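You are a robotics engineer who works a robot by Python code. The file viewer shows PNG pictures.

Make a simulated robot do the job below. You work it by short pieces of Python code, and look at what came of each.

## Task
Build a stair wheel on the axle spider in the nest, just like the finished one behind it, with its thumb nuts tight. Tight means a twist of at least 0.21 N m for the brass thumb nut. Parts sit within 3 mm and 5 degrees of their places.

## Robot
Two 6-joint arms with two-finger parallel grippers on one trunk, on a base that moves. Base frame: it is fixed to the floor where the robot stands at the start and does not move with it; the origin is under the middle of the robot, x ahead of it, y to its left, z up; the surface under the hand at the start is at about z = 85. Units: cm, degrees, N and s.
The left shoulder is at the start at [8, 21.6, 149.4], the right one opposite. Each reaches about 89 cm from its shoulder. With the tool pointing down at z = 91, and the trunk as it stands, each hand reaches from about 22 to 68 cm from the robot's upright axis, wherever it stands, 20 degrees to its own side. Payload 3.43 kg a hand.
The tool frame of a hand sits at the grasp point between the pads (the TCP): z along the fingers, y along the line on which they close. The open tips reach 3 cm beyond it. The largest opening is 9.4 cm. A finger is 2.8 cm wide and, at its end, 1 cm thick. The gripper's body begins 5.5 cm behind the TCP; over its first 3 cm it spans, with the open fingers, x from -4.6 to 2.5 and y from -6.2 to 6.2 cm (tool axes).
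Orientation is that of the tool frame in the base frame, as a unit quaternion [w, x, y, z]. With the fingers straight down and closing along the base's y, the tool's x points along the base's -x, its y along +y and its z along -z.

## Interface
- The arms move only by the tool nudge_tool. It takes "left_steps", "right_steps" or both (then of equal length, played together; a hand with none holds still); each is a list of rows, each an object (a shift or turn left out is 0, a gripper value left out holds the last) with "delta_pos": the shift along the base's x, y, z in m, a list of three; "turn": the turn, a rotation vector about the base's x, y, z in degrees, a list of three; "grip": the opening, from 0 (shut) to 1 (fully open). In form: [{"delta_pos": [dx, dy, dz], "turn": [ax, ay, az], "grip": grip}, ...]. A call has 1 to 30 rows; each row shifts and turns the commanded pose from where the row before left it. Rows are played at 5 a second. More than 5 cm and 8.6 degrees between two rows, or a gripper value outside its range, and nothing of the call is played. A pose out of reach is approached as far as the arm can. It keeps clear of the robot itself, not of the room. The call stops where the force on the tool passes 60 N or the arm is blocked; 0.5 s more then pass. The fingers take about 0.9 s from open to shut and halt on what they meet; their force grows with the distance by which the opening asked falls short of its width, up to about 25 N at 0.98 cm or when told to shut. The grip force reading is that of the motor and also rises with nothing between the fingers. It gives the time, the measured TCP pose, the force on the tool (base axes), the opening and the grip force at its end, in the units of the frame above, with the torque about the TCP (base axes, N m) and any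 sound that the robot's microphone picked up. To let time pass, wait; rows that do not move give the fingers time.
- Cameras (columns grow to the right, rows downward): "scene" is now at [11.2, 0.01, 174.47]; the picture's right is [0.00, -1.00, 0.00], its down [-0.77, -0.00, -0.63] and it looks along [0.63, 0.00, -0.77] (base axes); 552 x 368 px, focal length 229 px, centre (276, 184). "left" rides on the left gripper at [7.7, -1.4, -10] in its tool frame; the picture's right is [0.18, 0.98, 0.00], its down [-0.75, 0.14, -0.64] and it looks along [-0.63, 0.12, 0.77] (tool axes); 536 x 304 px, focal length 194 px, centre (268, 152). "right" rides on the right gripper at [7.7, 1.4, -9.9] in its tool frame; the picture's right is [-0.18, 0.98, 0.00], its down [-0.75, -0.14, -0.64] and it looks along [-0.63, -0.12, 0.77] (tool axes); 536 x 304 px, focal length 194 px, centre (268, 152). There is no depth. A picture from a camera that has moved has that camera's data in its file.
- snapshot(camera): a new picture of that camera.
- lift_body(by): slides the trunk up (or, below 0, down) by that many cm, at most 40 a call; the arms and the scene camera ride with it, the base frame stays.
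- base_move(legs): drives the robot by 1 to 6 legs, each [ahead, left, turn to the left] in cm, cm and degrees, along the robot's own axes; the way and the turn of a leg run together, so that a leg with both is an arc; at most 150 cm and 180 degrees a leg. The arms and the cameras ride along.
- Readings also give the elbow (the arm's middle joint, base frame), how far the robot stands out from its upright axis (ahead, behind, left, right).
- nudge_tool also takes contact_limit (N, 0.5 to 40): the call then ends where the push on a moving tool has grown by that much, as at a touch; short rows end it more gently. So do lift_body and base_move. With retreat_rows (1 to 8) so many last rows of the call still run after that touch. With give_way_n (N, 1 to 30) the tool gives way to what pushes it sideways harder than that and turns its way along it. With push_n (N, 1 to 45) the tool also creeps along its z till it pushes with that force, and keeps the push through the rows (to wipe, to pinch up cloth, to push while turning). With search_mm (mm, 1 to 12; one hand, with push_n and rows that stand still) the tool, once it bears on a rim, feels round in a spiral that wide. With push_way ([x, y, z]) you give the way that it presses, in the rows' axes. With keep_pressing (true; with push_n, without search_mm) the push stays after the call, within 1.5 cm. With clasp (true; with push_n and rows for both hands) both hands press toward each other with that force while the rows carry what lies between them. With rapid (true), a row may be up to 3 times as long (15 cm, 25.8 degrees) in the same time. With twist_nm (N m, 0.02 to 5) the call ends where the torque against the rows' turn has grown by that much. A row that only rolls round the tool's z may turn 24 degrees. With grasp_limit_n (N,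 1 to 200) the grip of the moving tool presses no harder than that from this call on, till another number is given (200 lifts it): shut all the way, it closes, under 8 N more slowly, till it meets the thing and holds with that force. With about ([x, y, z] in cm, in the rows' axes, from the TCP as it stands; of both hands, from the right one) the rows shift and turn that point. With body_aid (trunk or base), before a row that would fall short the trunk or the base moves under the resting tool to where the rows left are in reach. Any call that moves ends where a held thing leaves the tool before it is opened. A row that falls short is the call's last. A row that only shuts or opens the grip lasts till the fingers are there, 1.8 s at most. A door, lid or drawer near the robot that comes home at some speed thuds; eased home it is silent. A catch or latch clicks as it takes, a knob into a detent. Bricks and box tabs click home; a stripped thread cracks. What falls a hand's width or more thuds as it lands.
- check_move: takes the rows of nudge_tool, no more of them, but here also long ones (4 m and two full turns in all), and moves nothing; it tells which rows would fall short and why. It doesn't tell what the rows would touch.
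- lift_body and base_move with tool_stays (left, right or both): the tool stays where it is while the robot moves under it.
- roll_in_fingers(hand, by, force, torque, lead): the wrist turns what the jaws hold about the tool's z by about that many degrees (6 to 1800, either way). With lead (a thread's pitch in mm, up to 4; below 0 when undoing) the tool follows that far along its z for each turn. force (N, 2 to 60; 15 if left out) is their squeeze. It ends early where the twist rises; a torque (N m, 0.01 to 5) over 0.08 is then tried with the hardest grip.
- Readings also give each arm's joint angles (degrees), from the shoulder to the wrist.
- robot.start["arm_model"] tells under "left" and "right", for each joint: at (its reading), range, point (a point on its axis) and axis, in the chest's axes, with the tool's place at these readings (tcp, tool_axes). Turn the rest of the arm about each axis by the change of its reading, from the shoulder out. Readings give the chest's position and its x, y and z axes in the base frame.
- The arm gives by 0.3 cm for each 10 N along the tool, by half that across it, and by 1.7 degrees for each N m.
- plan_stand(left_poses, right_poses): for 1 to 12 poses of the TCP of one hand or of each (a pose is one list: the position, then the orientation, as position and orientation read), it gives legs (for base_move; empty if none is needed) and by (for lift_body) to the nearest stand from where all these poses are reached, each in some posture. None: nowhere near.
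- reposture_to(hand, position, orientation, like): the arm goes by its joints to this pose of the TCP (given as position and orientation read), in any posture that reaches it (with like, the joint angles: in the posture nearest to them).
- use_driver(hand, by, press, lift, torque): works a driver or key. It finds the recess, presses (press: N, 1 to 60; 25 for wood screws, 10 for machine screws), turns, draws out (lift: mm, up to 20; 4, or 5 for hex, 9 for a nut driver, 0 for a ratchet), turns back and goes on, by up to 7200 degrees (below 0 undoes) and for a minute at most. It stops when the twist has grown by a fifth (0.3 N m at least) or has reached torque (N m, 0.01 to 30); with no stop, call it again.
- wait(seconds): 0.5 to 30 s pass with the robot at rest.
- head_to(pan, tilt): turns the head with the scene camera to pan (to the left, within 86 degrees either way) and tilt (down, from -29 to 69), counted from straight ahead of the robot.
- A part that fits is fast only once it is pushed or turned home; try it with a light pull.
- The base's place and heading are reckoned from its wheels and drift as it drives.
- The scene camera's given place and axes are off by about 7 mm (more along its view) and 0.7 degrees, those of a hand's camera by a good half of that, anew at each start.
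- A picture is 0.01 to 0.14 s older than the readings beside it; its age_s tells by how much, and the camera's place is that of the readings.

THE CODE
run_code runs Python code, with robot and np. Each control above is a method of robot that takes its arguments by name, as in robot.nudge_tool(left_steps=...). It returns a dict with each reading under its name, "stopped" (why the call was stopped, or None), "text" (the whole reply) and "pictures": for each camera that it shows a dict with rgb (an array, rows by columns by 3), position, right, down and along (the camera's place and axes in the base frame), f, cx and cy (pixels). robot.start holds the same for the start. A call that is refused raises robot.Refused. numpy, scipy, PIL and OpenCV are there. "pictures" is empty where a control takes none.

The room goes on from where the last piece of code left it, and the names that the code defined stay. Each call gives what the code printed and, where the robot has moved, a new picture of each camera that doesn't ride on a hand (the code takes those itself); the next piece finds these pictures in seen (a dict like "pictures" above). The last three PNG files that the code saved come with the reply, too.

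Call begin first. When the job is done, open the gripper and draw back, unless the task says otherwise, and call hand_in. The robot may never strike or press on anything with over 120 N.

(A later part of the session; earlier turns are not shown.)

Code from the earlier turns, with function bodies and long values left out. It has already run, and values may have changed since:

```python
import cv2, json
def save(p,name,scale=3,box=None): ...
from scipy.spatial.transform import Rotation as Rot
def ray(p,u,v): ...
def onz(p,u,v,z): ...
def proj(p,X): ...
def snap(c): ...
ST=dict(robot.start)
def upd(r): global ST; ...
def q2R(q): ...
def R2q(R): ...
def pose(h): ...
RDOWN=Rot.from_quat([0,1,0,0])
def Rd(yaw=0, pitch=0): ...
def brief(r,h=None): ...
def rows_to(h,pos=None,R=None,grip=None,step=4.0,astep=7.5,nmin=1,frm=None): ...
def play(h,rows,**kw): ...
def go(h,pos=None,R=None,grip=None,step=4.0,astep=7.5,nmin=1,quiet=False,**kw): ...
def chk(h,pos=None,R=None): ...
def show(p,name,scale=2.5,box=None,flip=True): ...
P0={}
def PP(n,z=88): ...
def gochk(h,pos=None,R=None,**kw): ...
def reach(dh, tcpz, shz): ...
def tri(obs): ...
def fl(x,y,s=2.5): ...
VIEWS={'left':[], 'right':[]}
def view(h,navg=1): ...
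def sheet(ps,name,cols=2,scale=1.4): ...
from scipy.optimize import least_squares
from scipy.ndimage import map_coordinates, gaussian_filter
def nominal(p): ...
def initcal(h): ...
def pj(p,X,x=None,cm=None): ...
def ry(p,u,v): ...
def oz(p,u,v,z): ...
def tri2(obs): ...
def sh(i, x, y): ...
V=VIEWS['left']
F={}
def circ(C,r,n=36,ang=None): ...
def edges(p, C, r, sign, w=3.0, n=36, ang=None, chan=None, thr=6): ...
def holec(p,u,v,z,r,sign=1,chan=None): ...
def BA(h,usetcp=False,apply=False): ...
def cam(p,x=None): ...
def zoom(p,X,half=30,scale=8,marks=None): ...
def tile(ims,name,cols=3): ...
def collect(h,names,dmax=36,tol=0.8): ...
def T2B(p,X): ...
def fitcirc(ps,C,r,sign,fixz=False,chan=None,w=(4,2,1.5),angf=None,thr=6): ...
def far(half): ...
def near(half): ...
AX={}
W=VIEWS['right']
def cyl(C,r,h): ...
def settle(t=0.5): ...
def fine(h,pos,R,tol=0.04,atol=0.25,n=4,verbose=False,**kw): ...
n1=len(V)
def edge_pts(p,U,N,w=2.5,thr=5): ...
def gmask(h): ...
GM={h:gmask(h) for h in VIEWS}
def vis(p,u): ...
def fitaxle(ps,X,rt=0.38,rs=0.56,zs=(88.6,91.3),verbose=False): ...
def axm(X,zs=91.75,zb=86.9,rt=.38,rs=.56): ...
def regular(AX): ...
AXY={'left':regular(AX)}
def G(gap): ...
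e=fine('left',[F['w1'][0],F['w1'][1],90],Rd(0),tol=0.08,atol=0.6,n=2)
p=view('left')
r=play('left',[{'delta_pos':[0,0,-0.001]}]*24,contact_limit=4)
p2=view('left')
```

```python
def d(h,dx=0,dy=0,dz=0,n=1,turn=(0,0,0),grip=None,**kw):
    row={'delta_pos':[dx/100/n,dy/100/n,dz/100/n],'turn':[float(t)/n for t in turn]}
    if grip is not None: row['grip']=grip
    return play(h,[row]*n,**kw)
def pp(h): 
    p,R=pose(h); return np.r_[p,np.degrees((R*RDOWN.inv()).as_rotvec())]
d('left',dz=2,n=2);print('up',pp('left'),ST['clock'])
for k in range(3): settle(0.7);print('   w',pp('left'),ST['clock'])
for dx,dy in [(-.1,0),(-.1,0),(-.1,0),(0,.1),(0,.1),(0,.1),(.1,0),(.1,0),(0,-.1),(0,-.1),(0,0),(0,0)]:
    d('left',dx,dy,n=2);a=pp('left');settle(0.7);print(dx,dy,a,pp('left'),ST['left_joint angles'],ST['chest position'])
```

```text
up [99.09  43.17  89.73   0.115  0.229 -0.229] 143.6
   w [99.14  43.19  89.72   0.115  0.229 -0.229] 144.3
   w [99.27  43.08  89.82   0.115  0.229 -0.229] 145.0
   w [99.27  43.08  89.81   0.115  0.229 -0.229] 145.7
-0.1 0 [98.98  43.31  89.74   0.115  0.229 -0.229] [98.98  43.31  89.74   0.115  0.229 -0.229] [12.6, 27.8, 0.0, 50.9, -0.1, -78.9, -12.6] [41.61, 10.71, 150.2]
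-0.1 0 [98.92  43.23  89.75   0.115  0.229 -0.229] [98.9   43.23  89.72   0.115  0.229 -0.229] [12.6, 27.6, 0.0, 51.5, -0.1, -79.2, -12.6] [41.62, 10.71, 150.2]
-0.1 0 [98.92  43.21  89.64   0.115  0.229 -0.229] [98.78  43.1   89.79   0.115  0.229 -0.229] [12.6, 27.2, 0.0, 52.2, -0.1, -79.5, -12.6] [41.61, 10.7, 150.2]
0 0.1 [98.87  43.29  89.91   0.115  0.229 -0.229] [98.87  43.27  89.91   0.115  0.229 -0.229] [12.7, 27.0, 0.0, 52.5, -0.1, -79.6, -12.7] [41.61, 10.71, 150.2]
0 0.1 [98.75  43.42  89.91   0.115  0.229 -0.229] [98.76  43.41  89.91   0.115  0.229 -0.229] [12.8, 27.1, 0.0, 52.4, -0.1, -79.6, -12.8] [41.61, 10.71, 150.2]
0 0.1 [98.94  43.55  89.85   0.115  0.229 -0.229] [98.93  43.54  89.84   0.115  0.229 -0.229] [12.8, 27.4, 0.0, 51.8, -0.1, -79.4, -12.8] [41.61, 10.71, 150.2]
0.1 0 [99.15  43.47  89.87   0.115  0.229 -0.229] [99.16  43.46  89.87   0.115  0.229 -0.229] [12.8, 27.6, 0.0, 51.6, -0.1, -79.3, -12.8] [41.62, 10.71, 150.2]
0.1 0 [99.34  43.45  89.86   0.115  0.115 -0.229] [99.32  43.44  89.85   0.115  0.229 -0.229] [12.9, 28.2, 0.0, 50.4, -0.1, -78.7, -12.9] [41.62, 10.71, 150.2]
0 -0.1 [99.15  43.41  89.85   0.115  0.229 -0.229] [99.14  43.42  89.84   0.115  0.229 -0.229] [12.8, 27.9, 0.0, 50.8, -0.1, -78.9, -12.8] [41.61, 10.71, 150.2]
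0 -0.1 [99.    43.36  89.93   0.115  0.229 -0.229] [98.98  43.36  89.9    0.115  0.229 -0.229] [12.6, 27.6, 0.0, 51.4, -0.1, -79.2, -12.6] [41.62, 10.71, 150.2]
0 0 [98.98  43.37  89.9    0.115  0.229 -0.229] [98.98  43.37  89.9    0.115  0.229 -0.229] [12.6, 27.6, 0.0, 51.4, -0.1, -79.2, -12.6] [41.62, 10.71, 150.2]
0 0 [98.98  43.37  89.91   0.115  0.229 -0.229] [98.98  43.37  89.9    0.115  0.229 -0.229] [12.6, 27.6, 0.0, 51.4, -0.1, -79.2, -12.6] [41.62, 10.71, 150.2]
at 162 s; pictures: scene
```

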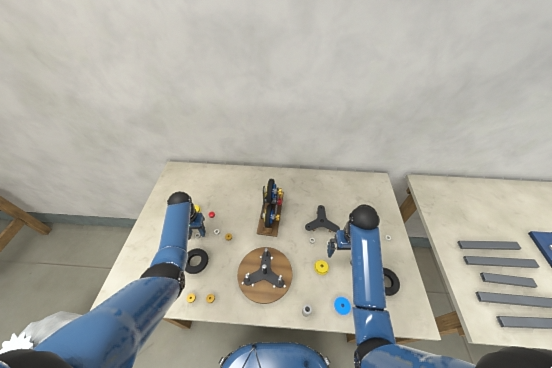

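```python
rec=[]
for k in range(10):
    sx=0.03*(-1)**k
    d('left',sx,0,n=2);p=view('left');q=holec(p,*pj(p,F['w1']),F['w1'][2],0.6)
    rec.append(np.r_[p['tp'],q[0][:2],p['position']]);print(p['tp'],'spacer',q[0][:2],'px',pj(p,q[0]),'cam',p['position'],ST['left_joint angles'])
rec=np.array(rec);print(rec.std(0))
```

```text
[99.05 43.26 89.74] spacer [98.823 43.349] px [267.731 117.49 ] cam [91.31 41.78 99.69] [12.6, 27.7, 0.0, 51.2, -0.1, -79.1, -12.6]
[99.05 43.26 89.74] spacer [98.823 43.35 ] px [267.74  117.484] cam [91.31 41.78 99.69] [12.6, 27.7, 0.0, 51.2, -0.1, -79.1, -12.6]
[98.99 43.25 89.77] spacer [98.726 43.392] px [268.437 117.019] cam [91.35 41.73 99.71] [12.6, 27.8, 0.0, 51.2, -0.1, -79.1, -12.5]
[99.11 43.26 89.84] spacer [98.826 43.404] px [268.512 116.384] cam [91.33 41.81 99.89] [12.5, 27.8, 0.0, 51.3, -0.1, -79.2, -12.5]
[99.02 43.24 89.75] spacer [98.797 43.281] px [267.146 117.372] cam [91.3  41.8  99.66] [12.7, 27.7, 0.0, 51.2, -0.1, -79.1, -12.7]
[99.04 43.26 89.85] spacer [98.831 43.403] px [268.331 117.099] cam [91.22 41.86 99.91] [12.6, 27.7, 0.0, 51.4, -0.1, -79.2, -12.6]
[99.16 43.31 89.9 ] spacer [98.887 43.362] px [267.399 115.959] cam [91.44 41.88 99.73] [12.7, 28.0, 0.0, 50.8, -0.1, -78.9, -12.6]
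[99.04 43.31 89.68] spacer [98.742 43.345] px [267.233 117.014] cam [91.41 41.89 99.75] [12.7, 27.9, 0.0, 51.0, -0.1, -79.0, -12.7]
[99.27 43.2  89.93] spacer [99.044 43.352] px [268.479 116.451] cam [91.49 41.74 99.79] [12.6, 27.9, 0.0, 51.0, -0.1, -79.0, -12.6]
[99.02 43.26 89.95] spacer [98.823 43.301] px [267.104 116.419] cam [91.36 41.81 99.78] [12.7, 27.8, 0.0, 51.2, -0.1, -79.2, -12.7]
[0.08  0.03  0.087 0.083 0.038 0.074 0.052 0.08 ]
at 173 s; pictures: scene
```

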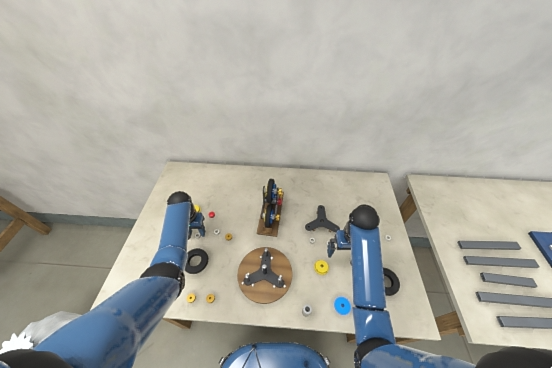

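```python
EST={h:dict(p=pose(h)[0],R=pose(h)[1],v=1.0,last=None) for h in('left','right')}
EST['left']['p']=rec[:,:3].mean(0);EST['left']['v']=0.15
def reset_est(h):
    p,R=pose(h);EST[h].update(p=p,R=R,v=3.0,last=None)
def fuse(h):
    E=EST[h];p,R=pose(h)
    if np.linalg.norm(ST[h+'_wrist_force'])>3.0: return
    if E['last'] is not None and np.linalg.norm(p-E['last'])<0.035: return
    if np.linalg.norm(p-E['p'])>0.45: E['v']=3.0
    k=E['v']/(E['v']+1);E['p']=E['p']+k*(p-E['p']);E['R']=Rot.from_rotvec(k*(R*E['R'].inv()).as_rotvec())*E['R'];E['v']*=1-k;E['last']=p
def play(h,rows,**kw):
    r=None
    for i in range(0,len(rows),30):
        rr=rows[i:i+30]
        r=upd(robot.nudge_tool(**{h+'_steps':rr},**kw));E=EST[h]
        if r.get('stopped') or any(k in kw for k in('push_n','give_way_n','about','body_aid')) or 'short' in r['text']:
            reset_est(h)
            if 'short' in r['text']: print('SHORT:',r['text'][:300])
            if r.get('stopped'): break
        else:
            for w in rr:
                dp=np.array(w.get('delta_pos',[0,0,0]))*100
                E['p']=E['p']+dp;E['R']=Rot.from_rotvec(w.get('turn',[0,0,0]),degrees=True)*E['R'];E['v']=min(E['v']+0.01*np.linalg.norm(dp)+0.005,2)
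    return r
def settle(t=0.5):
    r=upd(robot.wait(seconds=t))
    for h in EST: fuse(h)
    return r
_rows_to=rows_to
def rows_to(h,pos=None,R=None,grip=None,step=4.0,astep=7.5,nmin=1,frm=None):
    return _rows_to(h,pos,R,grip,step,astep,nmin,frm or (EST[h]['p'],EST[h]['R']))
def view(h,navg=1):
    settle(0.5);p=snap(h)
    if navg>1:
        acc=p['rgb'].astype(float)
        for i in range(navg-1): acc+=snap(h)['rgb']
        p['rgb']=(acc/navg).round().astype(np.uint8)
    p['tp'],p['tR']=pose(h); p['hand']=h; p['gap']=ST[h+'_finger_gap'];p['est']=EST[h]['p'].copy()
    return p
def fine(h,pos,R,n=2,**kw):
    for k in range(n):
        r=play(h,rows_to(h,pos,R,nmin=2),**kw)
        if r.get('stopped'): print('STOP',r['stopped']); return
        settle()
def inhand(p,zt,r,guess=(0,0),sign=1,chan=None,ang=None):
    # circle fit in the tool plane z=zt ; returns tool xy
    q=dict(p);q['tp']=np.zeros(3);q['tR']=RDOWN
    C=RDOWN.apply([guess[0],guess[1],zt])
    o=holec(q,*pj(q,C),C[2],r,sign,chan)
    if o is None: return None
    return RDOWN.inv().apply(o[0]),round(o[1],3),round(o[2],3),o[3]
w=np.r_[rec[:,3:5].mean(0)];print(w)
fine('left',[w[0],w[1],88.4],Rd(0),n=1)
r=d('left',grip=0,grasp_limit_n=12);settle();brief(ST,'left')
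p=view('left');print(inhand(p,88.4-86.2,0.6))
d('left',dz=4,n=2);p2=view('left');brief(ST,'left');print(inhand(p2,88.4-86.2,0.6))
tile([zoom(q,T2B(q,[0,0,2.2]),40,8) for q in(p,p2)],'a.png',2)
```

```text
[98.832 43.354]
left p [98.97, 43.43, 88.55] z [ 0.    -0.008 -1.   ] yaw 0.3 F [-0.1, 0.1, 1.0] T [0.01, 0.02, 0.0] gap 2.09 gf 10.4
(array([ 0.058, -0.039,  2.2  ]), np.float64(0.623), np.float64(0.01), 31)
left p [98.89, 43.37, 92.35] z [ 0.    -0.008 -1.   ] yaw 0.3 F [0.2, -0.3, -0.7] T [0.0, 0.02, -0.01] gap 2.09 gf 10.5
None
at 179 s; pictures: scene, a.png
```

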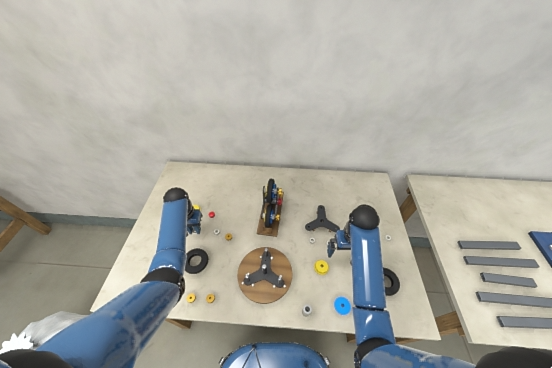

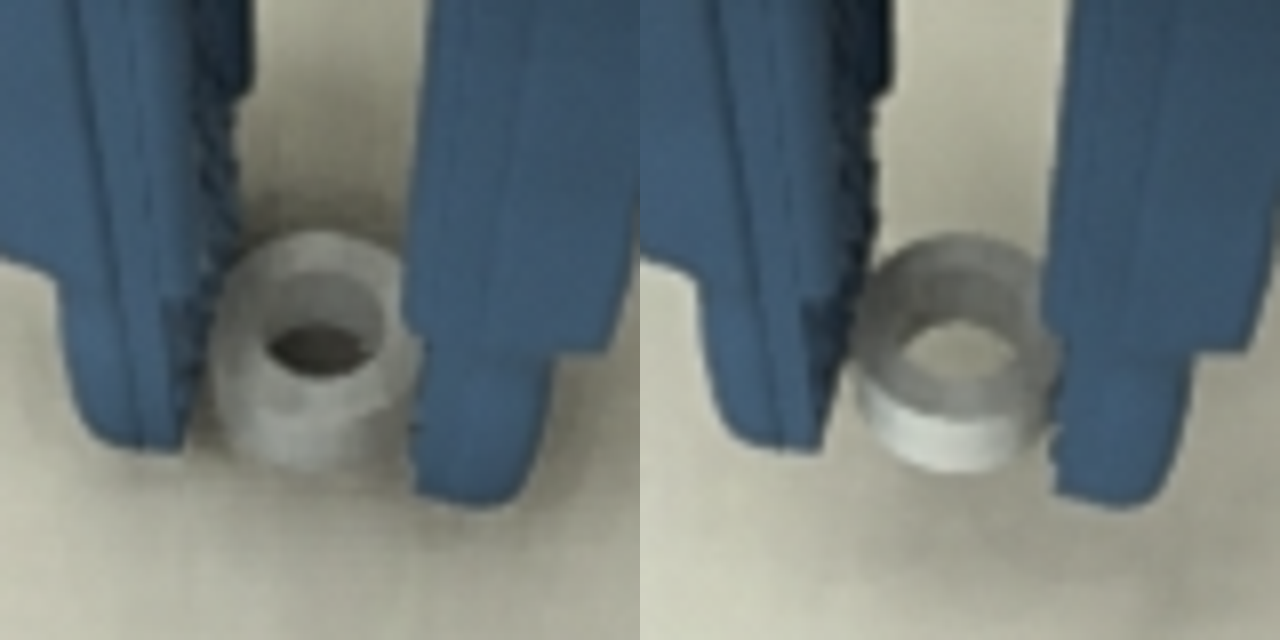

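```python
def over(h,ax,off,z,yaw=0,n=2):
    R=Rd(yaw); o=R.apply([off[0],off[1],0]); t=np.array([AXY[h][ax][0]-o[0],AXY[h][ax][1]-o[1],z]); fine(h,t,R,n=n); return t
def down(h,dist,lim=4,step=0.15,**kw):
    n=int(np.ceil(dist/step)); r=d(h,dz=-dist,n=n,contact_limit=lim,**kw); brief(r,h); return r
go('left',[98.8,43.3,98],Rd(0),quiet=True)
go('left',[80,20.5,98],Rd(0),quiet=True)
t=over('left','B',(0.06,-0.03),96.9)
p=view('left');print(t,p['tp'],p['est'])
r=down('left',1.2);p2=view('left');brief(ST,'left')
AB=np.r_[AXY['left']['B'],93.15]
tile([zoom(q,T2B(q,[0,0,3.2]),40,8,[axm(AB)]) for q in(p,p2)],'a.png',2)
```

```text
[80.089 20.468 96.9  ] [80.03 20.56 96.95] [80.073 20.493 96.914]
left p [79.98, 20.46, 95.76] z [ 0.     0.002 -1.   ] yaw -0.0 F [-0.3, -0.5, 0.0] T [-0.01, 0.01, -0.02] gap 2.09 gf 10.6
left p [79.98, 20.46, 95.76] z [ 0.     0.002 -1.   ] yaw -0.0 F [0.3, 0.2, 0.4] T [0.0, -0.03, 0.0] gap 2.09 gf 10.6
at 187 s; pictures: scene, a.png
```

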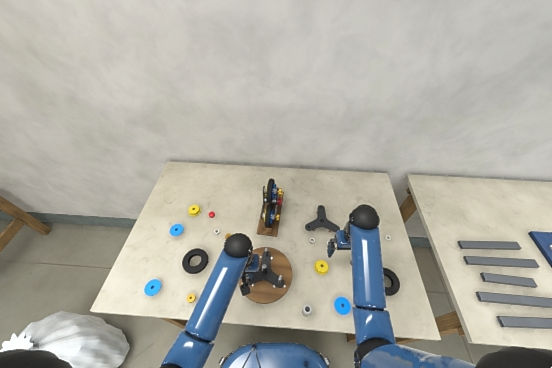

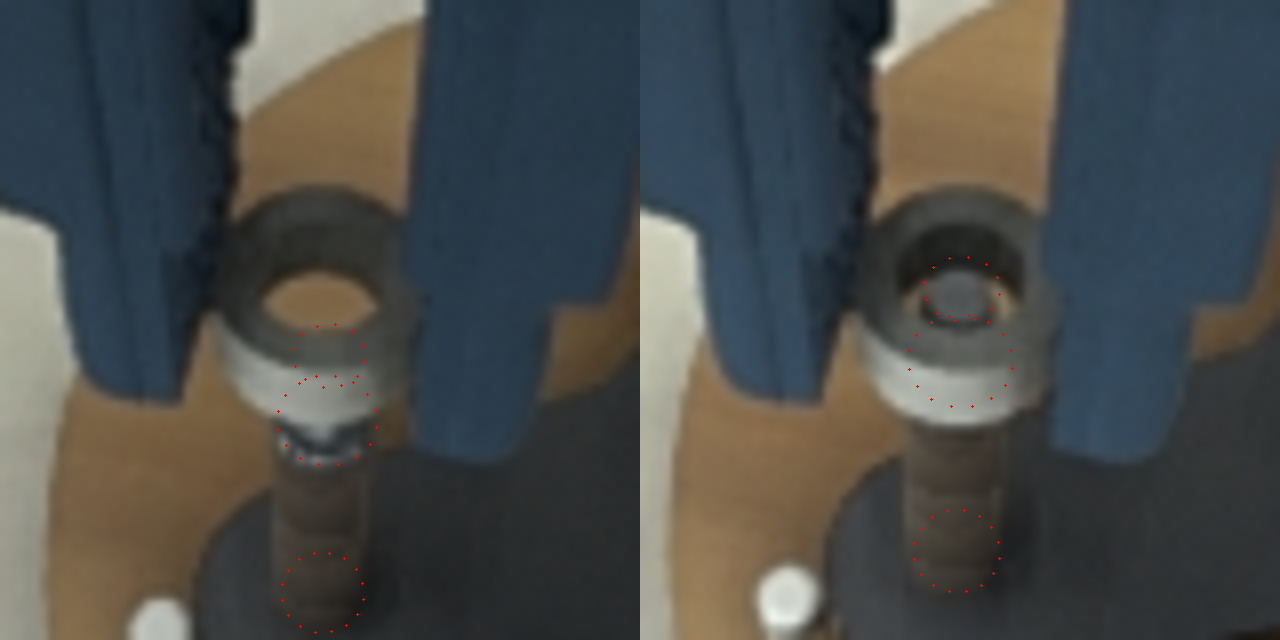

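```python
r=down('left',1.5,lim=5);p=view('left');brief(ST,'left')
if not r['stopped']:
    r=down('left',4.3,lim=5,step=0.2);p2=view('left');brief(ST,'left')
else: p2=p
tile([zoom(q,T2B(q,[0,0,2.2]),40,8) for q in(p,p2)],'a.png',2)
```

```text
left p [79.96, 20.64, 94.28] z [ 0.     0.002 -1.   ] yaw -0.0 F [-0.2, -0.2, 0.5] T [0.02, -0.02, 0.03] gap 2.09 gf 10.5
left p [79.97, 20.64, 94.28] z [ 0.     0.002 -1.   ] yaw -0.0 F [0.5, -0.2, 0.1] T [-0.02, 0.01, 0.0] gap 2.09 gf 10.9
left p [80.18, 20.37, 90.15] z [ 0.     0.002 -1.   ] yaw -0.0 F [0.1, 0.3, 0.0] T [-0.03, 0.05, -0.04] gap 2.09 gf 10.5
STOPPED: stopped in row 22 (left hand): the force on the tool changed by as much as was asked; the commanded pose now lies on the row's line, as far along as the tool got
left p [80.18, 20.37, 90.15] z [ 0.     0.002 -1.   ] yaw -0.0 F [-0.3, 0.4, 0.9] T [-0.05, -0.02, 0.02] gap 2.09 gf 10.3
at 196 s; pictures: scene, a.png
```

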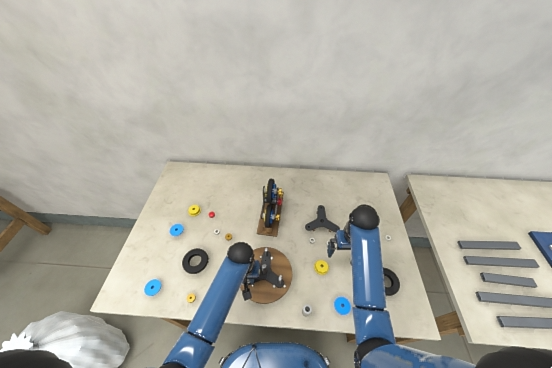

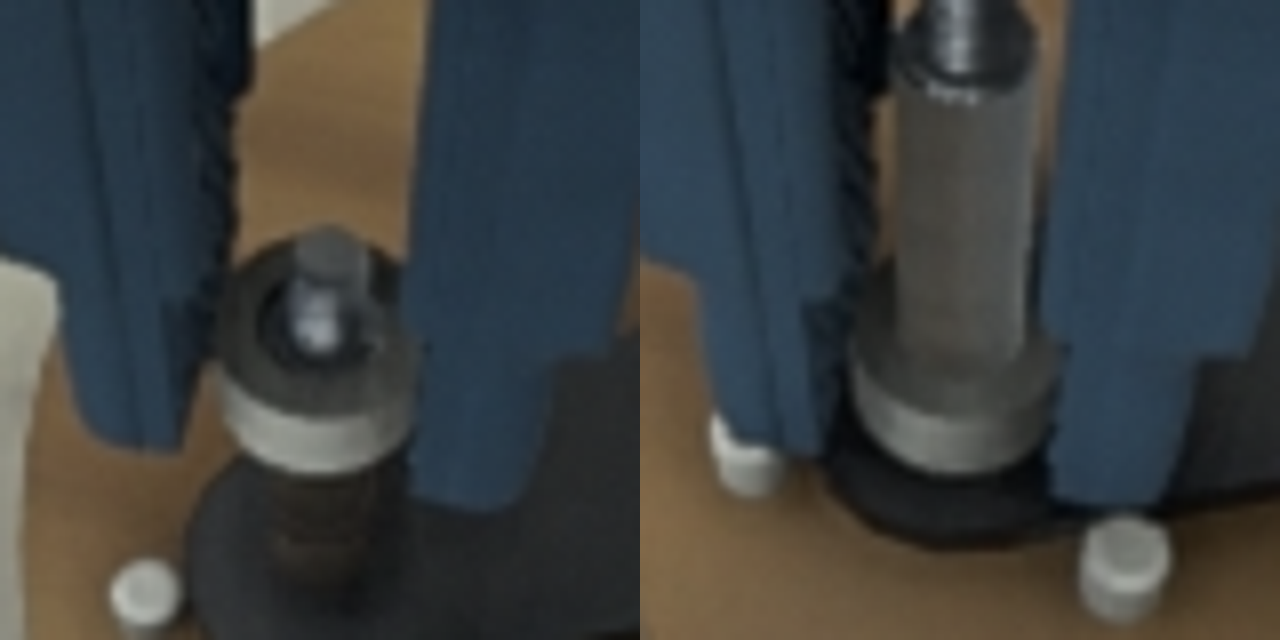

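```python
ZT={'left':85.17,'right':85.07}
def release(h,gap,zup,slow=False):
    d(h,grip=G(gap)); settle(); p0=EST[h]['p'].copy()
    r=go(h,[p0[0],p0[1],zup],None,quiet=True,step=1.0,contact_limit=8); return r
def pick(h,name,hgt,rh,dia,yaw=0,clear=0.25,force=12,ztravel=98,chan=None,sign=1,opn=2.2):
    R=Rd(yaw);X=np.array([F[name][0],F[name][1],ZT[h]+hgt+0.02])
    go(h,[X[0],X[1],ztravel],R,grip=G(min(9.4,dia+opn)),quiet=True)
    zg=ZT[h]+3+clear
    go(h,[X[0],X[1],max(X[2]+3.8,zg+1.5)],R,quiet=True,step=2.5)
    p=view(h);q=holec(p,*pj(p,X),X[2],rh,sign,chan);print('seen',q)
    if q is None or q[2]>0.04 or np.linalg.norm(q[0]-X)>0.7:
        tile([zoom(p,X,45,8,[circ(X,rh)])],'a.png',1); raise RuntimeError('bad fit')
    X=q[0]+np.r_[(p['est']-p['tp'])[:2],0]
    fine(h,[X[0],X[1],EST[h]['p'][2]],R,n=1)
    r=go(h,[X[0],X[1],zg],R,quiet=True,step=0.4,contact_limit=5)
    if r['stopped']: raise RuntimeError('touched')
    p1=view(h);zt=EST[h]['p'][2]-X[2];zb=EST[h]['p'][2]-ZT[h]
    d(h,grip=0,grasp_limit_n=force);p2=view(h);brief(ST,h)
    o=inhand(p2,zt,rh,sign=sign,chan=chan);print('inhand',o,'bottom',round(zb,2))
    d(h,dz=1.0,n=3);d(h,dz=3,n=2);p3=view(h);brief(ST,h);o3=inhand(p3,zt,rh,sign=sign,chan=chan);print('inhand lifted',o3)
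    HELD[h]=dict(name=name,zt=zt,zb=zb,o=o,o3=o3,p=p3,yaw=yaw,p1=p1,p2=p2)
    return HELD[h]
HELD={}
release('left',3.6,98)
pa=view('left')
H=pick('left','w2',1.0,0.6,2.2)
tile([zoom(pa,np.r_[AXY['left']['B'],89],40,8),zoom(H['p'],T2B(H['p'],[0,0,2.2]),40,8)],'a.png',2)
```

```text
seen (array([100.532,  35.489,  86.19 ]), np.float64(0.6180790337158841), np.float64(0.008178948203189443), 36)
left p [100.62, 35.37, 88.38] z [ 0.    -0.002 -1.   ] yaw -0.0 F [-0.5, 0.4, 0.7] T [0.01, 0.01, 0.01] gap 2.09 gf 11.7
inhand (array([ 0.069, -0.038,  2.22 ]), np.float64(0.625), np.float64(0.012), 35) bottom 3.24
left p [100.6, 35.48, 92.48] z [ 0.    -0.002 -1.   ] yaw -0.0 F [-0.5, -0.6, 0.5] T [0.01, -0.03, 0.02] gap 2.09 gf 12.1
inhand lifted None
at 213 s; pictures: scene, a.png
```

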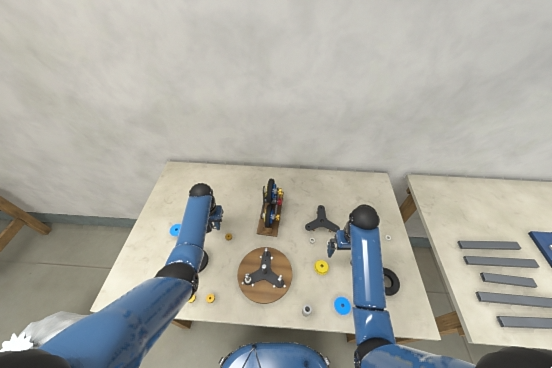

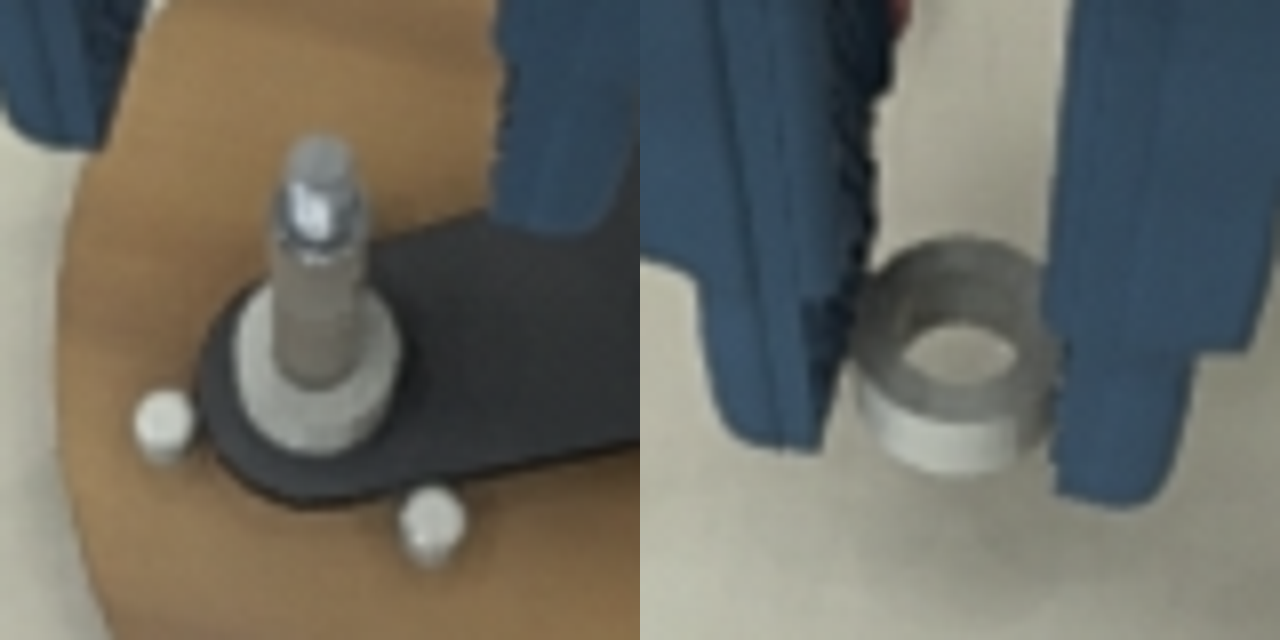

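```python
ZTIP={'left':93.15,'right':93.05}
def thread(h,ax,zseat,yaw=None,off=None,lim=5,ztravel=98,via=None,ztip=None):
    H=HELD[h];yaw=H['yaw'] if yaw is None else yaw
    off=H['o'][0][:2] if off is None else off
    zb=H['zb'];ztip=ztip or ZTIP[h]
    p0=EST[h]['p'];go(h,[p0[0],p0[1],ztravel],None,quiet=True)
    if via is not None: go(h,[via[0],via[1],ztravel],Rd(yaw),quiet=True)
    go(h,[*AXY[h][ax],ztravel],Rd(yaw),quiet=True);settle()
    over(h,ax,off,ztip+zb+0.5,yaw)
    p=view(h)
    r=down(h,EST[h]['p'][2]-(zseat+zb)+0.35,lim=lim,step=0.22);p2=view(h);brief(ST,h)
    print('bottom of part at',round(p2['tp'][2]-zb,2),'expected',zseat)
    return p,p2,p2['tp'][2]-zb
p,p2,zz=thread('left','A',86.9,via=(89.7,32))
tile([zoom(q,T2B(q,[0,0,2.2]),40,8) for q in(p,p2)],'a.png',2)
```

```text
left p [89.73, 13.85, 95.15] z [-0.002 -0.002 -1.   ] yaw 0.0 F [0.9, 0.4, -0.1] T [0.01, -0.01, 0.0] gap 2.09 gf 11.8
STOPPED: stopped in row 9 (left hand): the force on the tool changed by as much as was asked; the commanded pose now lies on the row's line, as far along as the tool got
left p [89.75, 13.84, 95.15] z [-0.002 -0.002 -1.   ] yaw 0.0 F [0.8, 0.0, 0.7] T [0.0, 0.0, 0.0] gap 2.09 gf 11.7
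bottom of part at 91.91 expected 86.9
at 223 s; pictures: scene, a.png
```

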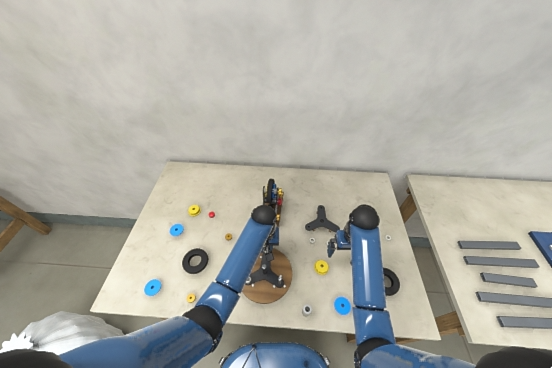

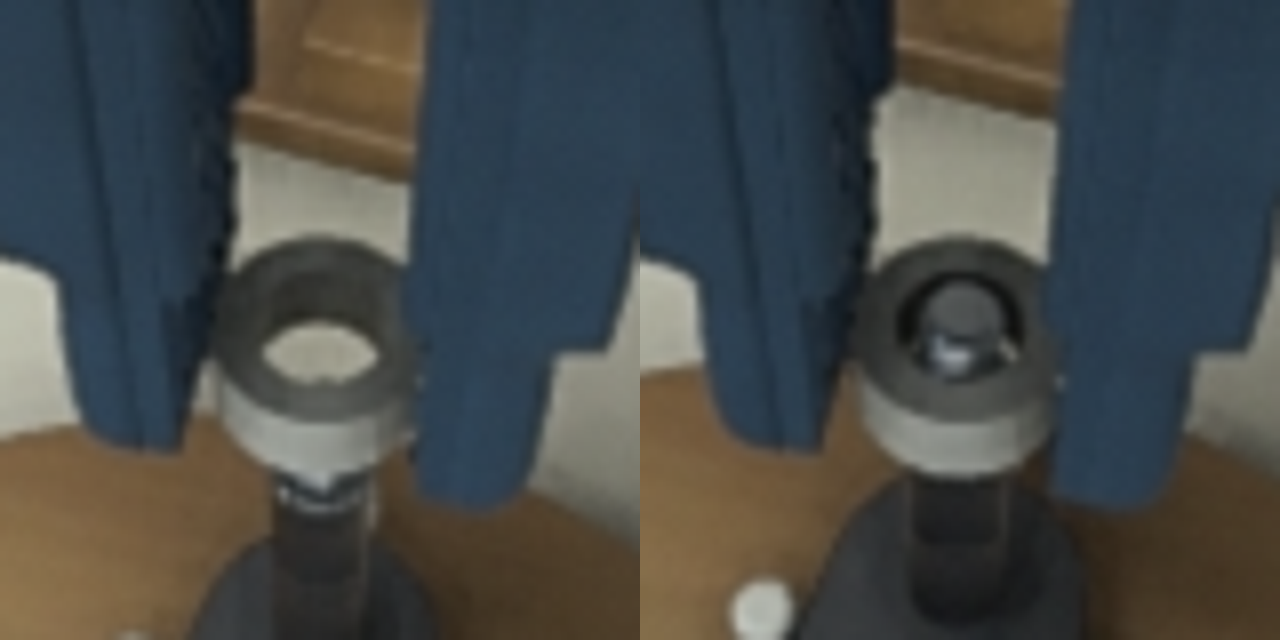

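```python
r=play('left',[{'delta_pos':[0,0,0]}]*5,push_n=5,search_mm=2);print(r['text'])
p2=view('left');brief(ST,'left')
tile([zoom(q,T2B(q,[0,0,2.2]),40,8) for q in(p2,)],'a.png',1)
```

```text
clock: 245.2
left_position: [89.94, 13.66, 89.98]
left_orientation: [0.001, -0.003, 1.0, 0.001]
left_wrist_force: [-1.3, 3.9, 5.6]
left_mean force: [-0.3, -0.21, 3.77]
left_torque: [0.07, 0.11, 0.0]
left_finger_gap: 2.08
left_gripper_force: 12.3
left_joint angles: [-24.8, 15.0, 0.0, 71.1, -0.1, -86.0, 25.3]
left_elbow: [61.52, 26.92, 116.32]
right_position: [85.86, -13.78, 99.89]
right_orientation: [0.0, -0.002, 1.0, 0.001]
right_wrist_force: [0.1, 0.0, 0.0]
right_mean force: [-0.06, 0.05, 0.03]
right_torque: [-0.01, 0.04, 0.01]
right_finger_gap: 9.42
right_gripper_force: 0.1
right_joint angles: [4.8, 2.3, 0.0, 105.3, 0.2, -107.8, -5.1]
right_elbow: [54.77, -11.2, 114.51]
left joints allow a turn about the tool's z of: [190.0, -140.0]
the left tool went since the first touch: [0.16, -0.19, -0.14]
trunk travel left (down, up): [-83.6, 0.4]
robot x, y, heading: [41.9, 10.61, 0.0]
stands out: [53.3, 40.8, 34.7, 34.7]
chest position: [41.54, 10.87, 150.44]
chest axes: [[1.0, -0.0022, 0.0003], [0.0022, 1.0, -0.0006], [-0.0003, 0.0006, 1.0]]
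head pan, tilt: [0.0, 50.1]
left p [89.94, 13.66, 89.98] z [ 0.002  0.004 -1.   ] yaw 0.3 F [-1.6, 4.0, 5.0] T [0.02, 0.09, 0.03] gap 2.08 gf 12.1
at 246 s; pictures: scene, a.png
```

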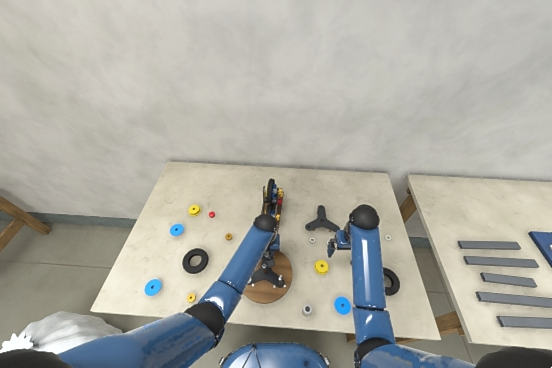

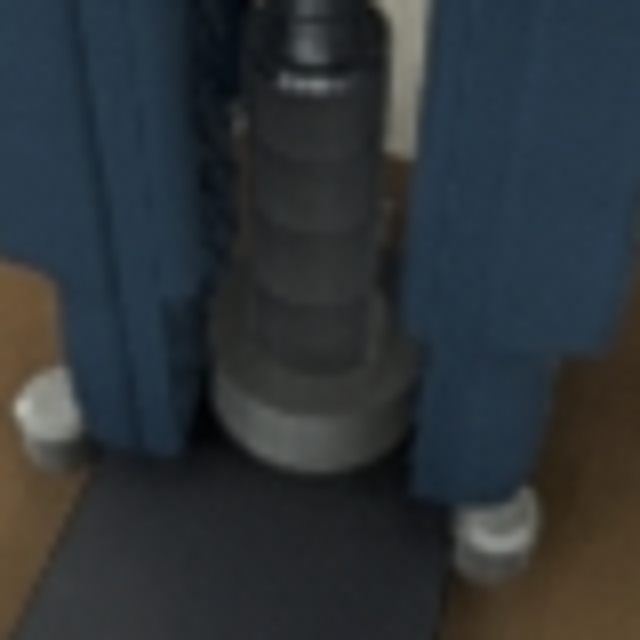

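```python
d('left',-0.15,0.19,0.15,n=2);settle();brief(ST,'left')
release('left',3.6,98)
VL=[view('left',2)]
go('left',[84,14.4,97.5],Rd(0),quiet=True);VL.append(view('left',2))
go('left',[80,42,99],Rd(0),grip=1,quiet=True)
n2=len(W)
go('right',[82,-2,98],Rd(0),quiet=True)
for pos,yaw in [([79,9,97.5],0),([79,9,97.5],90),([80,19,97.5],90),([80,19,97.5],10),([82,16,97.5],-60),([87,14,97.5],0),([86,14,97.5],60),([83,14.4,97.5],0)]:
    if gochk('right',pos,Rd(yaw,0),quiet=True) is not None:
        W.append(view('right',2)); print('   ',W[-1]['tp'])
AXR={}
for n in 'ABC': AXR[n]=fitaxle(W[n2:],np.r_[AXY['left'][n],93.1],0.33,0.58,zs=(89,91.3))
AXR['M']=fitaxle(W[n2:],np.r_[AXY['left']['M'],93.3],0.75,0.79)
AXY['right']=regular(AXR);print(AXY)
sheet(W[n2:n2+4],'a.png');sheet(W[n2+4:],'b.png')
tile([zoom(W[n2+i],AXR[n]-[0,0,2.5],30,8,[axm(np.r_[AXY['right'][n],AXR[n][2]])]) for n,i in (('C',0),('C',1),('B',2),('B',3),('A',5),('A',6))],'c.png')
```

```text
left p [89.7, 13.75, 90.02] z [ 0.004 -0.002 -1.   ] yaw 0.2 F [1.5, -1.5, 1.6] T [-0.03, -0.02, 0.01] gap 2.09 gf 12.0
    [78.76  9.2  97.69]
    [79.07  8.96 97.54]
    [80.23 19.05 97.73]
    [79.98 19.13 97.33]
    [82.06 16.06 97.4 ]
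    [86.99 14.02 97.24]
    [85.99 14.17 97.56]
    [83.05 14.41 97.53]
[89.838 13.643 92.878] rt 0.385 rs 0.564 med 0.028 35 75
[80.194 20.473 92.999] rt 0.320 rs 0.582 med 0.023 41 46
[79.118  8.718 92.915] rt 0.329 rs 0.585 med 0.034 46 58
[83.045 14.271 93.101] rt 0.800 rs 0.825 med 0.032 55 61
[83.049 14.276] -5.284997719957703 6.8163793423816355 [-0.002  0.005  0.005 -0.004 -0.007 -0.006  0.004  0.005]
{'left': {'A': array([89.73 , 13.826]), 'B': array([80.029, 20.438]), 'C': array([79.153,  8.73 ]), 'M': array([82.971, 14.331])}, 'right': {'A': array([89.836, 13.648]), 'B': array([80.199, 20.468]), 'C': array([79.111,  8.712]), 'M': array([83.049, 14.276])}}
at 277 s; pictures: scene, a.png, b.png, c.png
```

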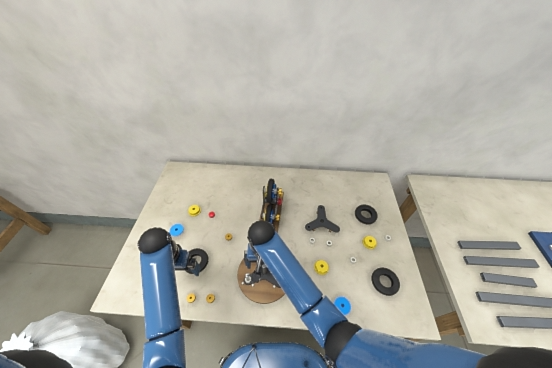

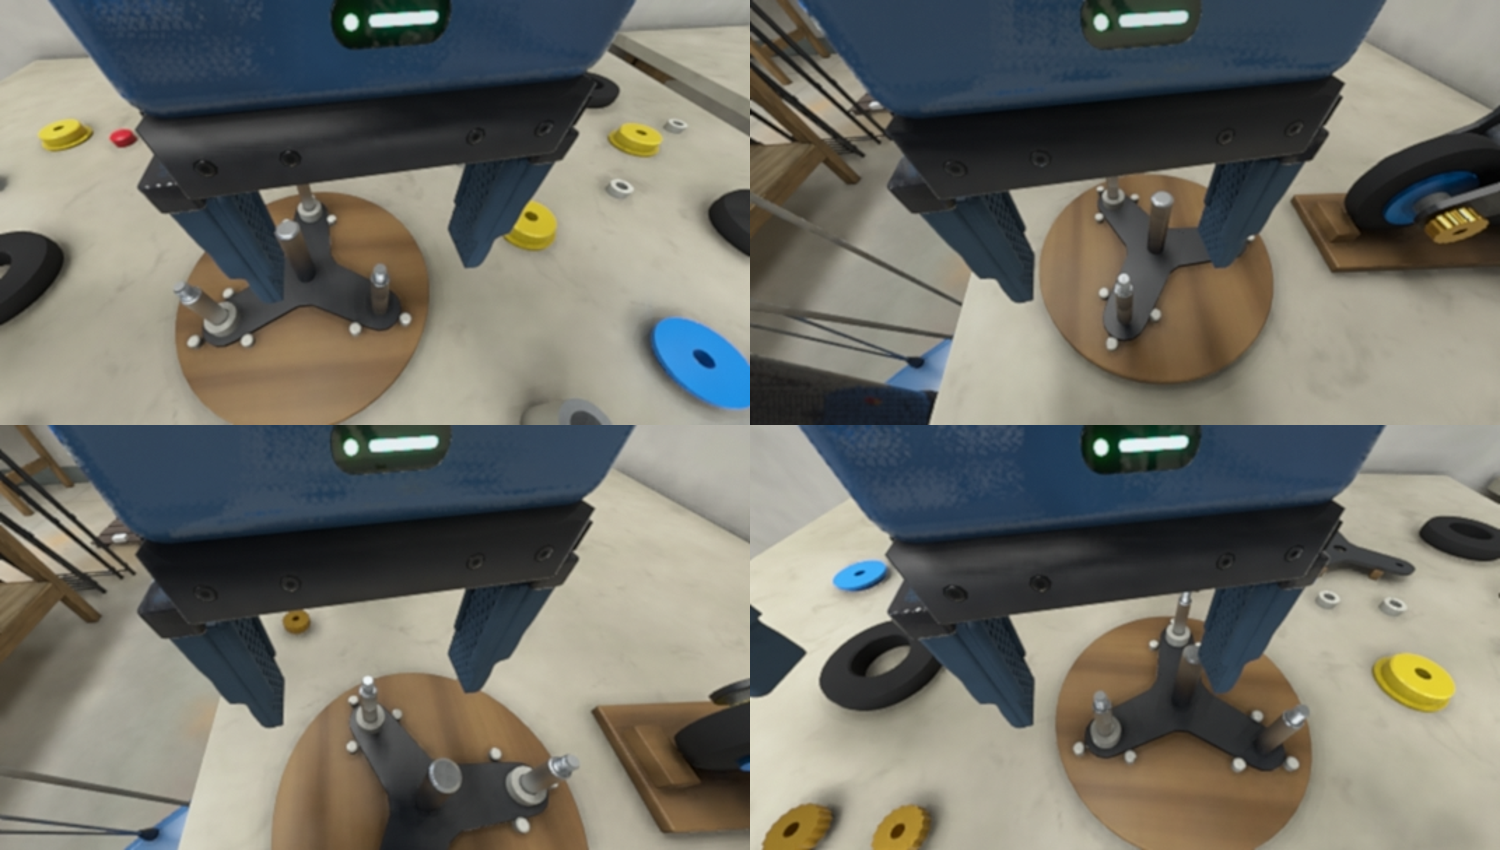

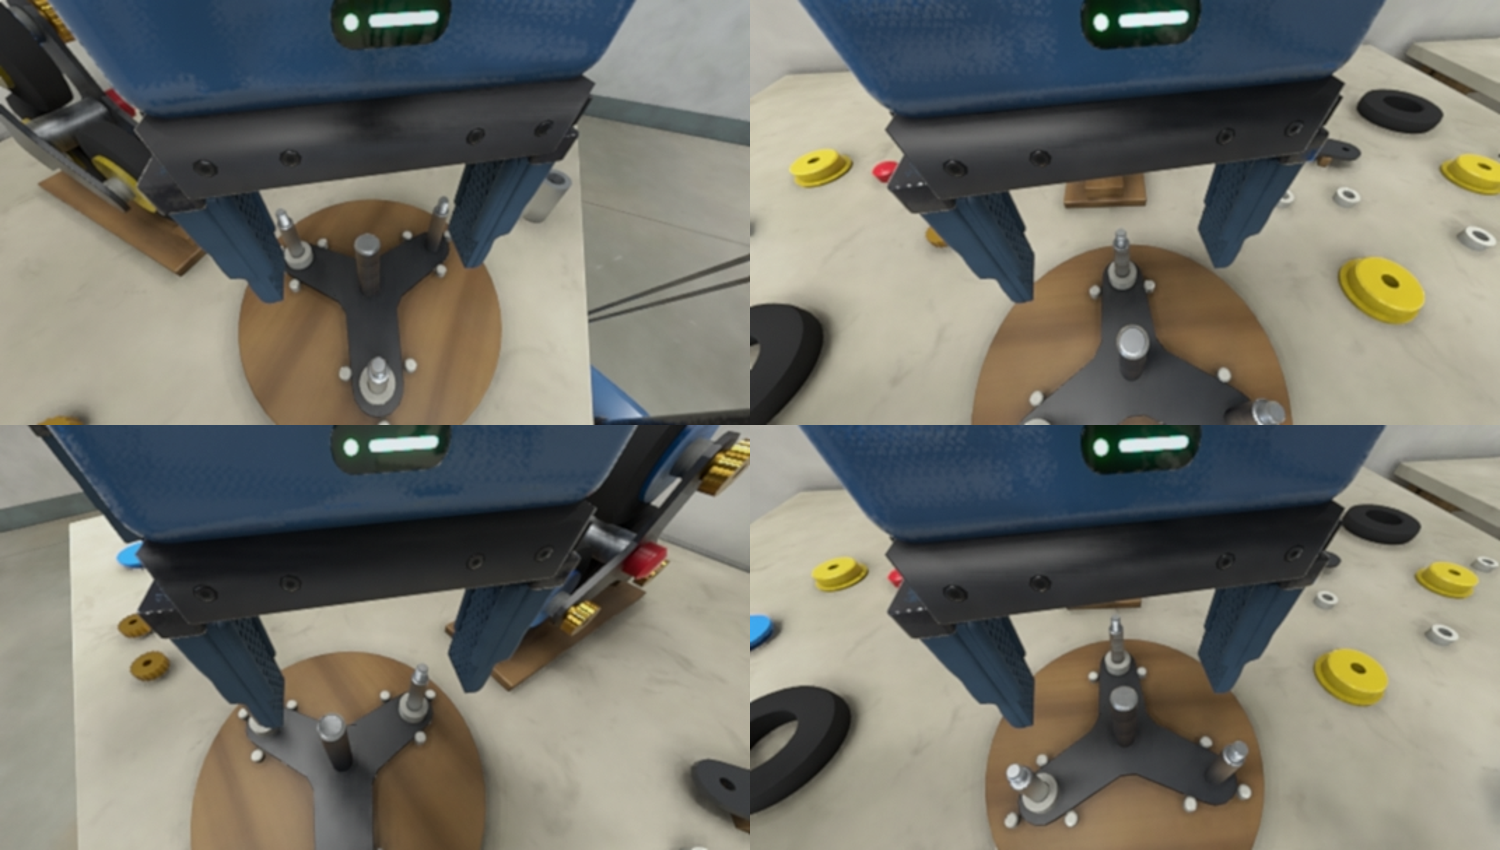

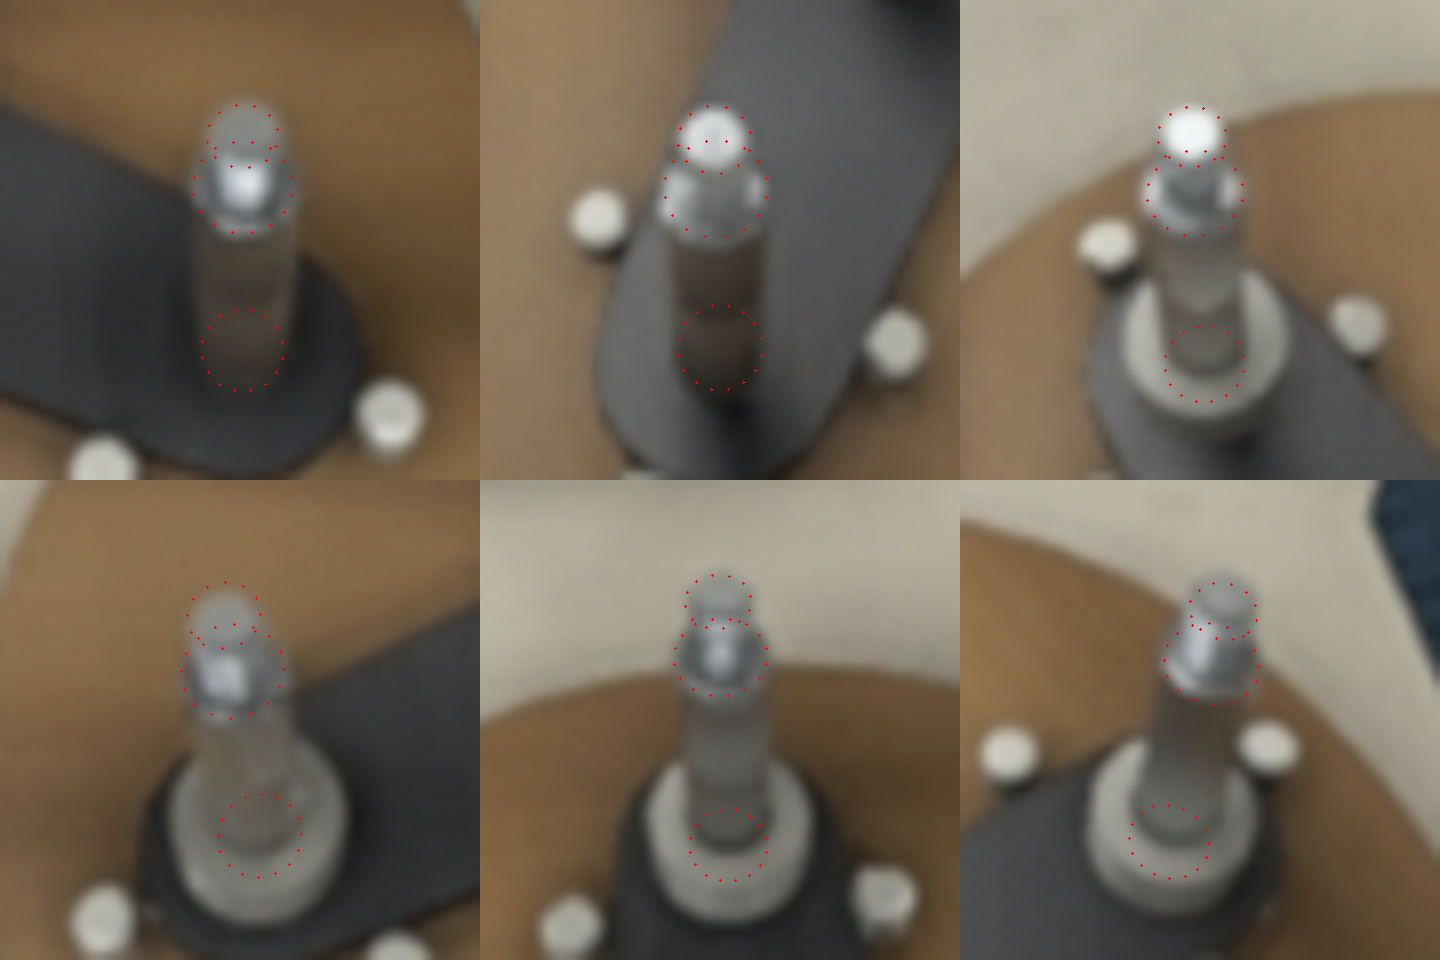

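```python
ZTIP['right']=92.95
H=pick('right','w3',1.0,0.6,2.2,force=15)
p,p2,zz=thread('right','C',86.75,lim=7)
tile([zoom(q,T2B(q,[0,0,2.2]),40,8) for q in(p,p2)],'a.png',2)
```

```text
seen (array([96.341, -5.314, 86.09 ]), np.float64(0.6053365849339019), np.float64(0.006970918133851775), 36)
right p [96.27, -5.21, 88.39] z [ 0.004 -0.004 -1.   ] yaw -0.2 F [-0.7, 0.0, 0.1] T [-0.02, -0.01, -0.03] gap 2.09 gf 13.8
inhand (array([-0.119, -0.017,  2.22 ]), np.float64(0.51), np.float64(0.035), 20) bottom 3.24
right p [96.08, -5.2, 92.49] z [ 0.002 -0.004 -1.   ] yaw -0.2 F [0.3, -0.8, 0.1] T [0.01, -0.01, -0.01] gap 2.09 gf 13.6
inhand lifted None
right p [78.84, 8.79, 90.01] z [-0.     0.002 -1.   ] yaw 0.1 F [-0.6, 0.0, 1.3] T [-0.06, 0.02, 0.0] gap 2.09 gf 13.3
STOPPED: stopped in row 3 (right hand): the force on the tool changed by as much as was asked; the commanded pose now lies on the row's line, as far along as the tool got
right p [78.84, 8.79, 90.01] z [-0.     0.002 -1.   ] yaw 0.1 F [0.3, 0.4, 0.4] T [-0.01, 0.03, 0.0] gap 2.09 gf 13.4
bottom of part at 86.77 expected 86.75
at 302 s; pictures: scene, a.png
```

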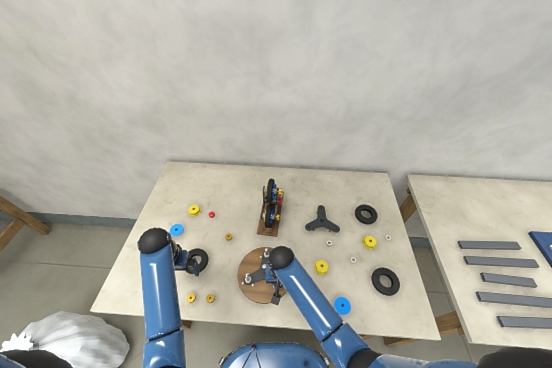

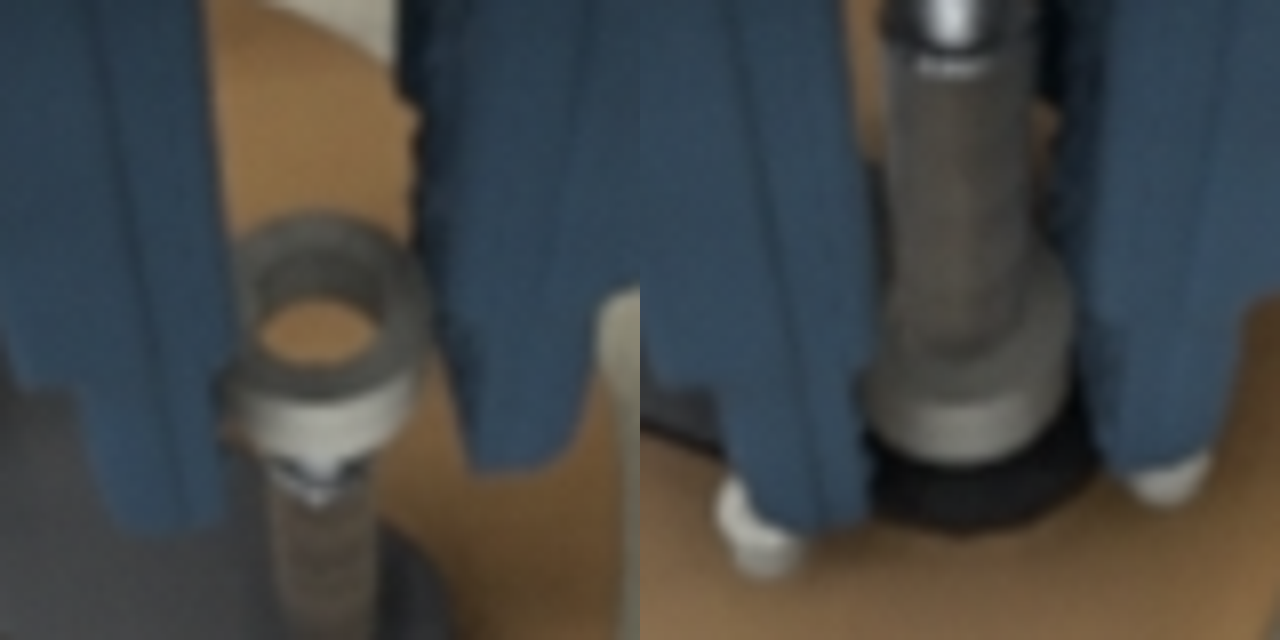

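```python
release('right',3.6,98)
def rings(X,z0,spec): return [circ([X[0],X[1],z0+z],r,40) for r,z in spec]
Xt=np.array([87.82,41.97,87.25])
tile([zoom(W[8],F['yel3']-[0,0,.8],36,9,rings(F['yel3'],85.0,[(2.4,1.8),(2.4,.3),(2.9,.3),(2.9,0)])),
zoom(V[6],F['yel1']-[0,0,.8],36,9,rings(F['yel1'],85.17,[(2.4,1.8),(2.4,.3),(2.9,.3),(2.9,0)])),
zoom(V[7],F['blue1']-[0,0,.6],36,9,rings(F['blue1'],85.17,[(2.9,1.2),(2.9,.8),(2.4,0)])),
zoom(W[9],[*P0['tire2'][:2],86.3],36,9)],'a.png',2)
tile([zoom(V[3],Xt,54,8,rings(Xt,85.17,[(2.5,2.1),(5,1.05)])),zoom(W[6],[109.3,-31.4,86.3],54,8)],'b.png',2)
```

```text
at 307 s; pictures: scene, a.png, b.png
```

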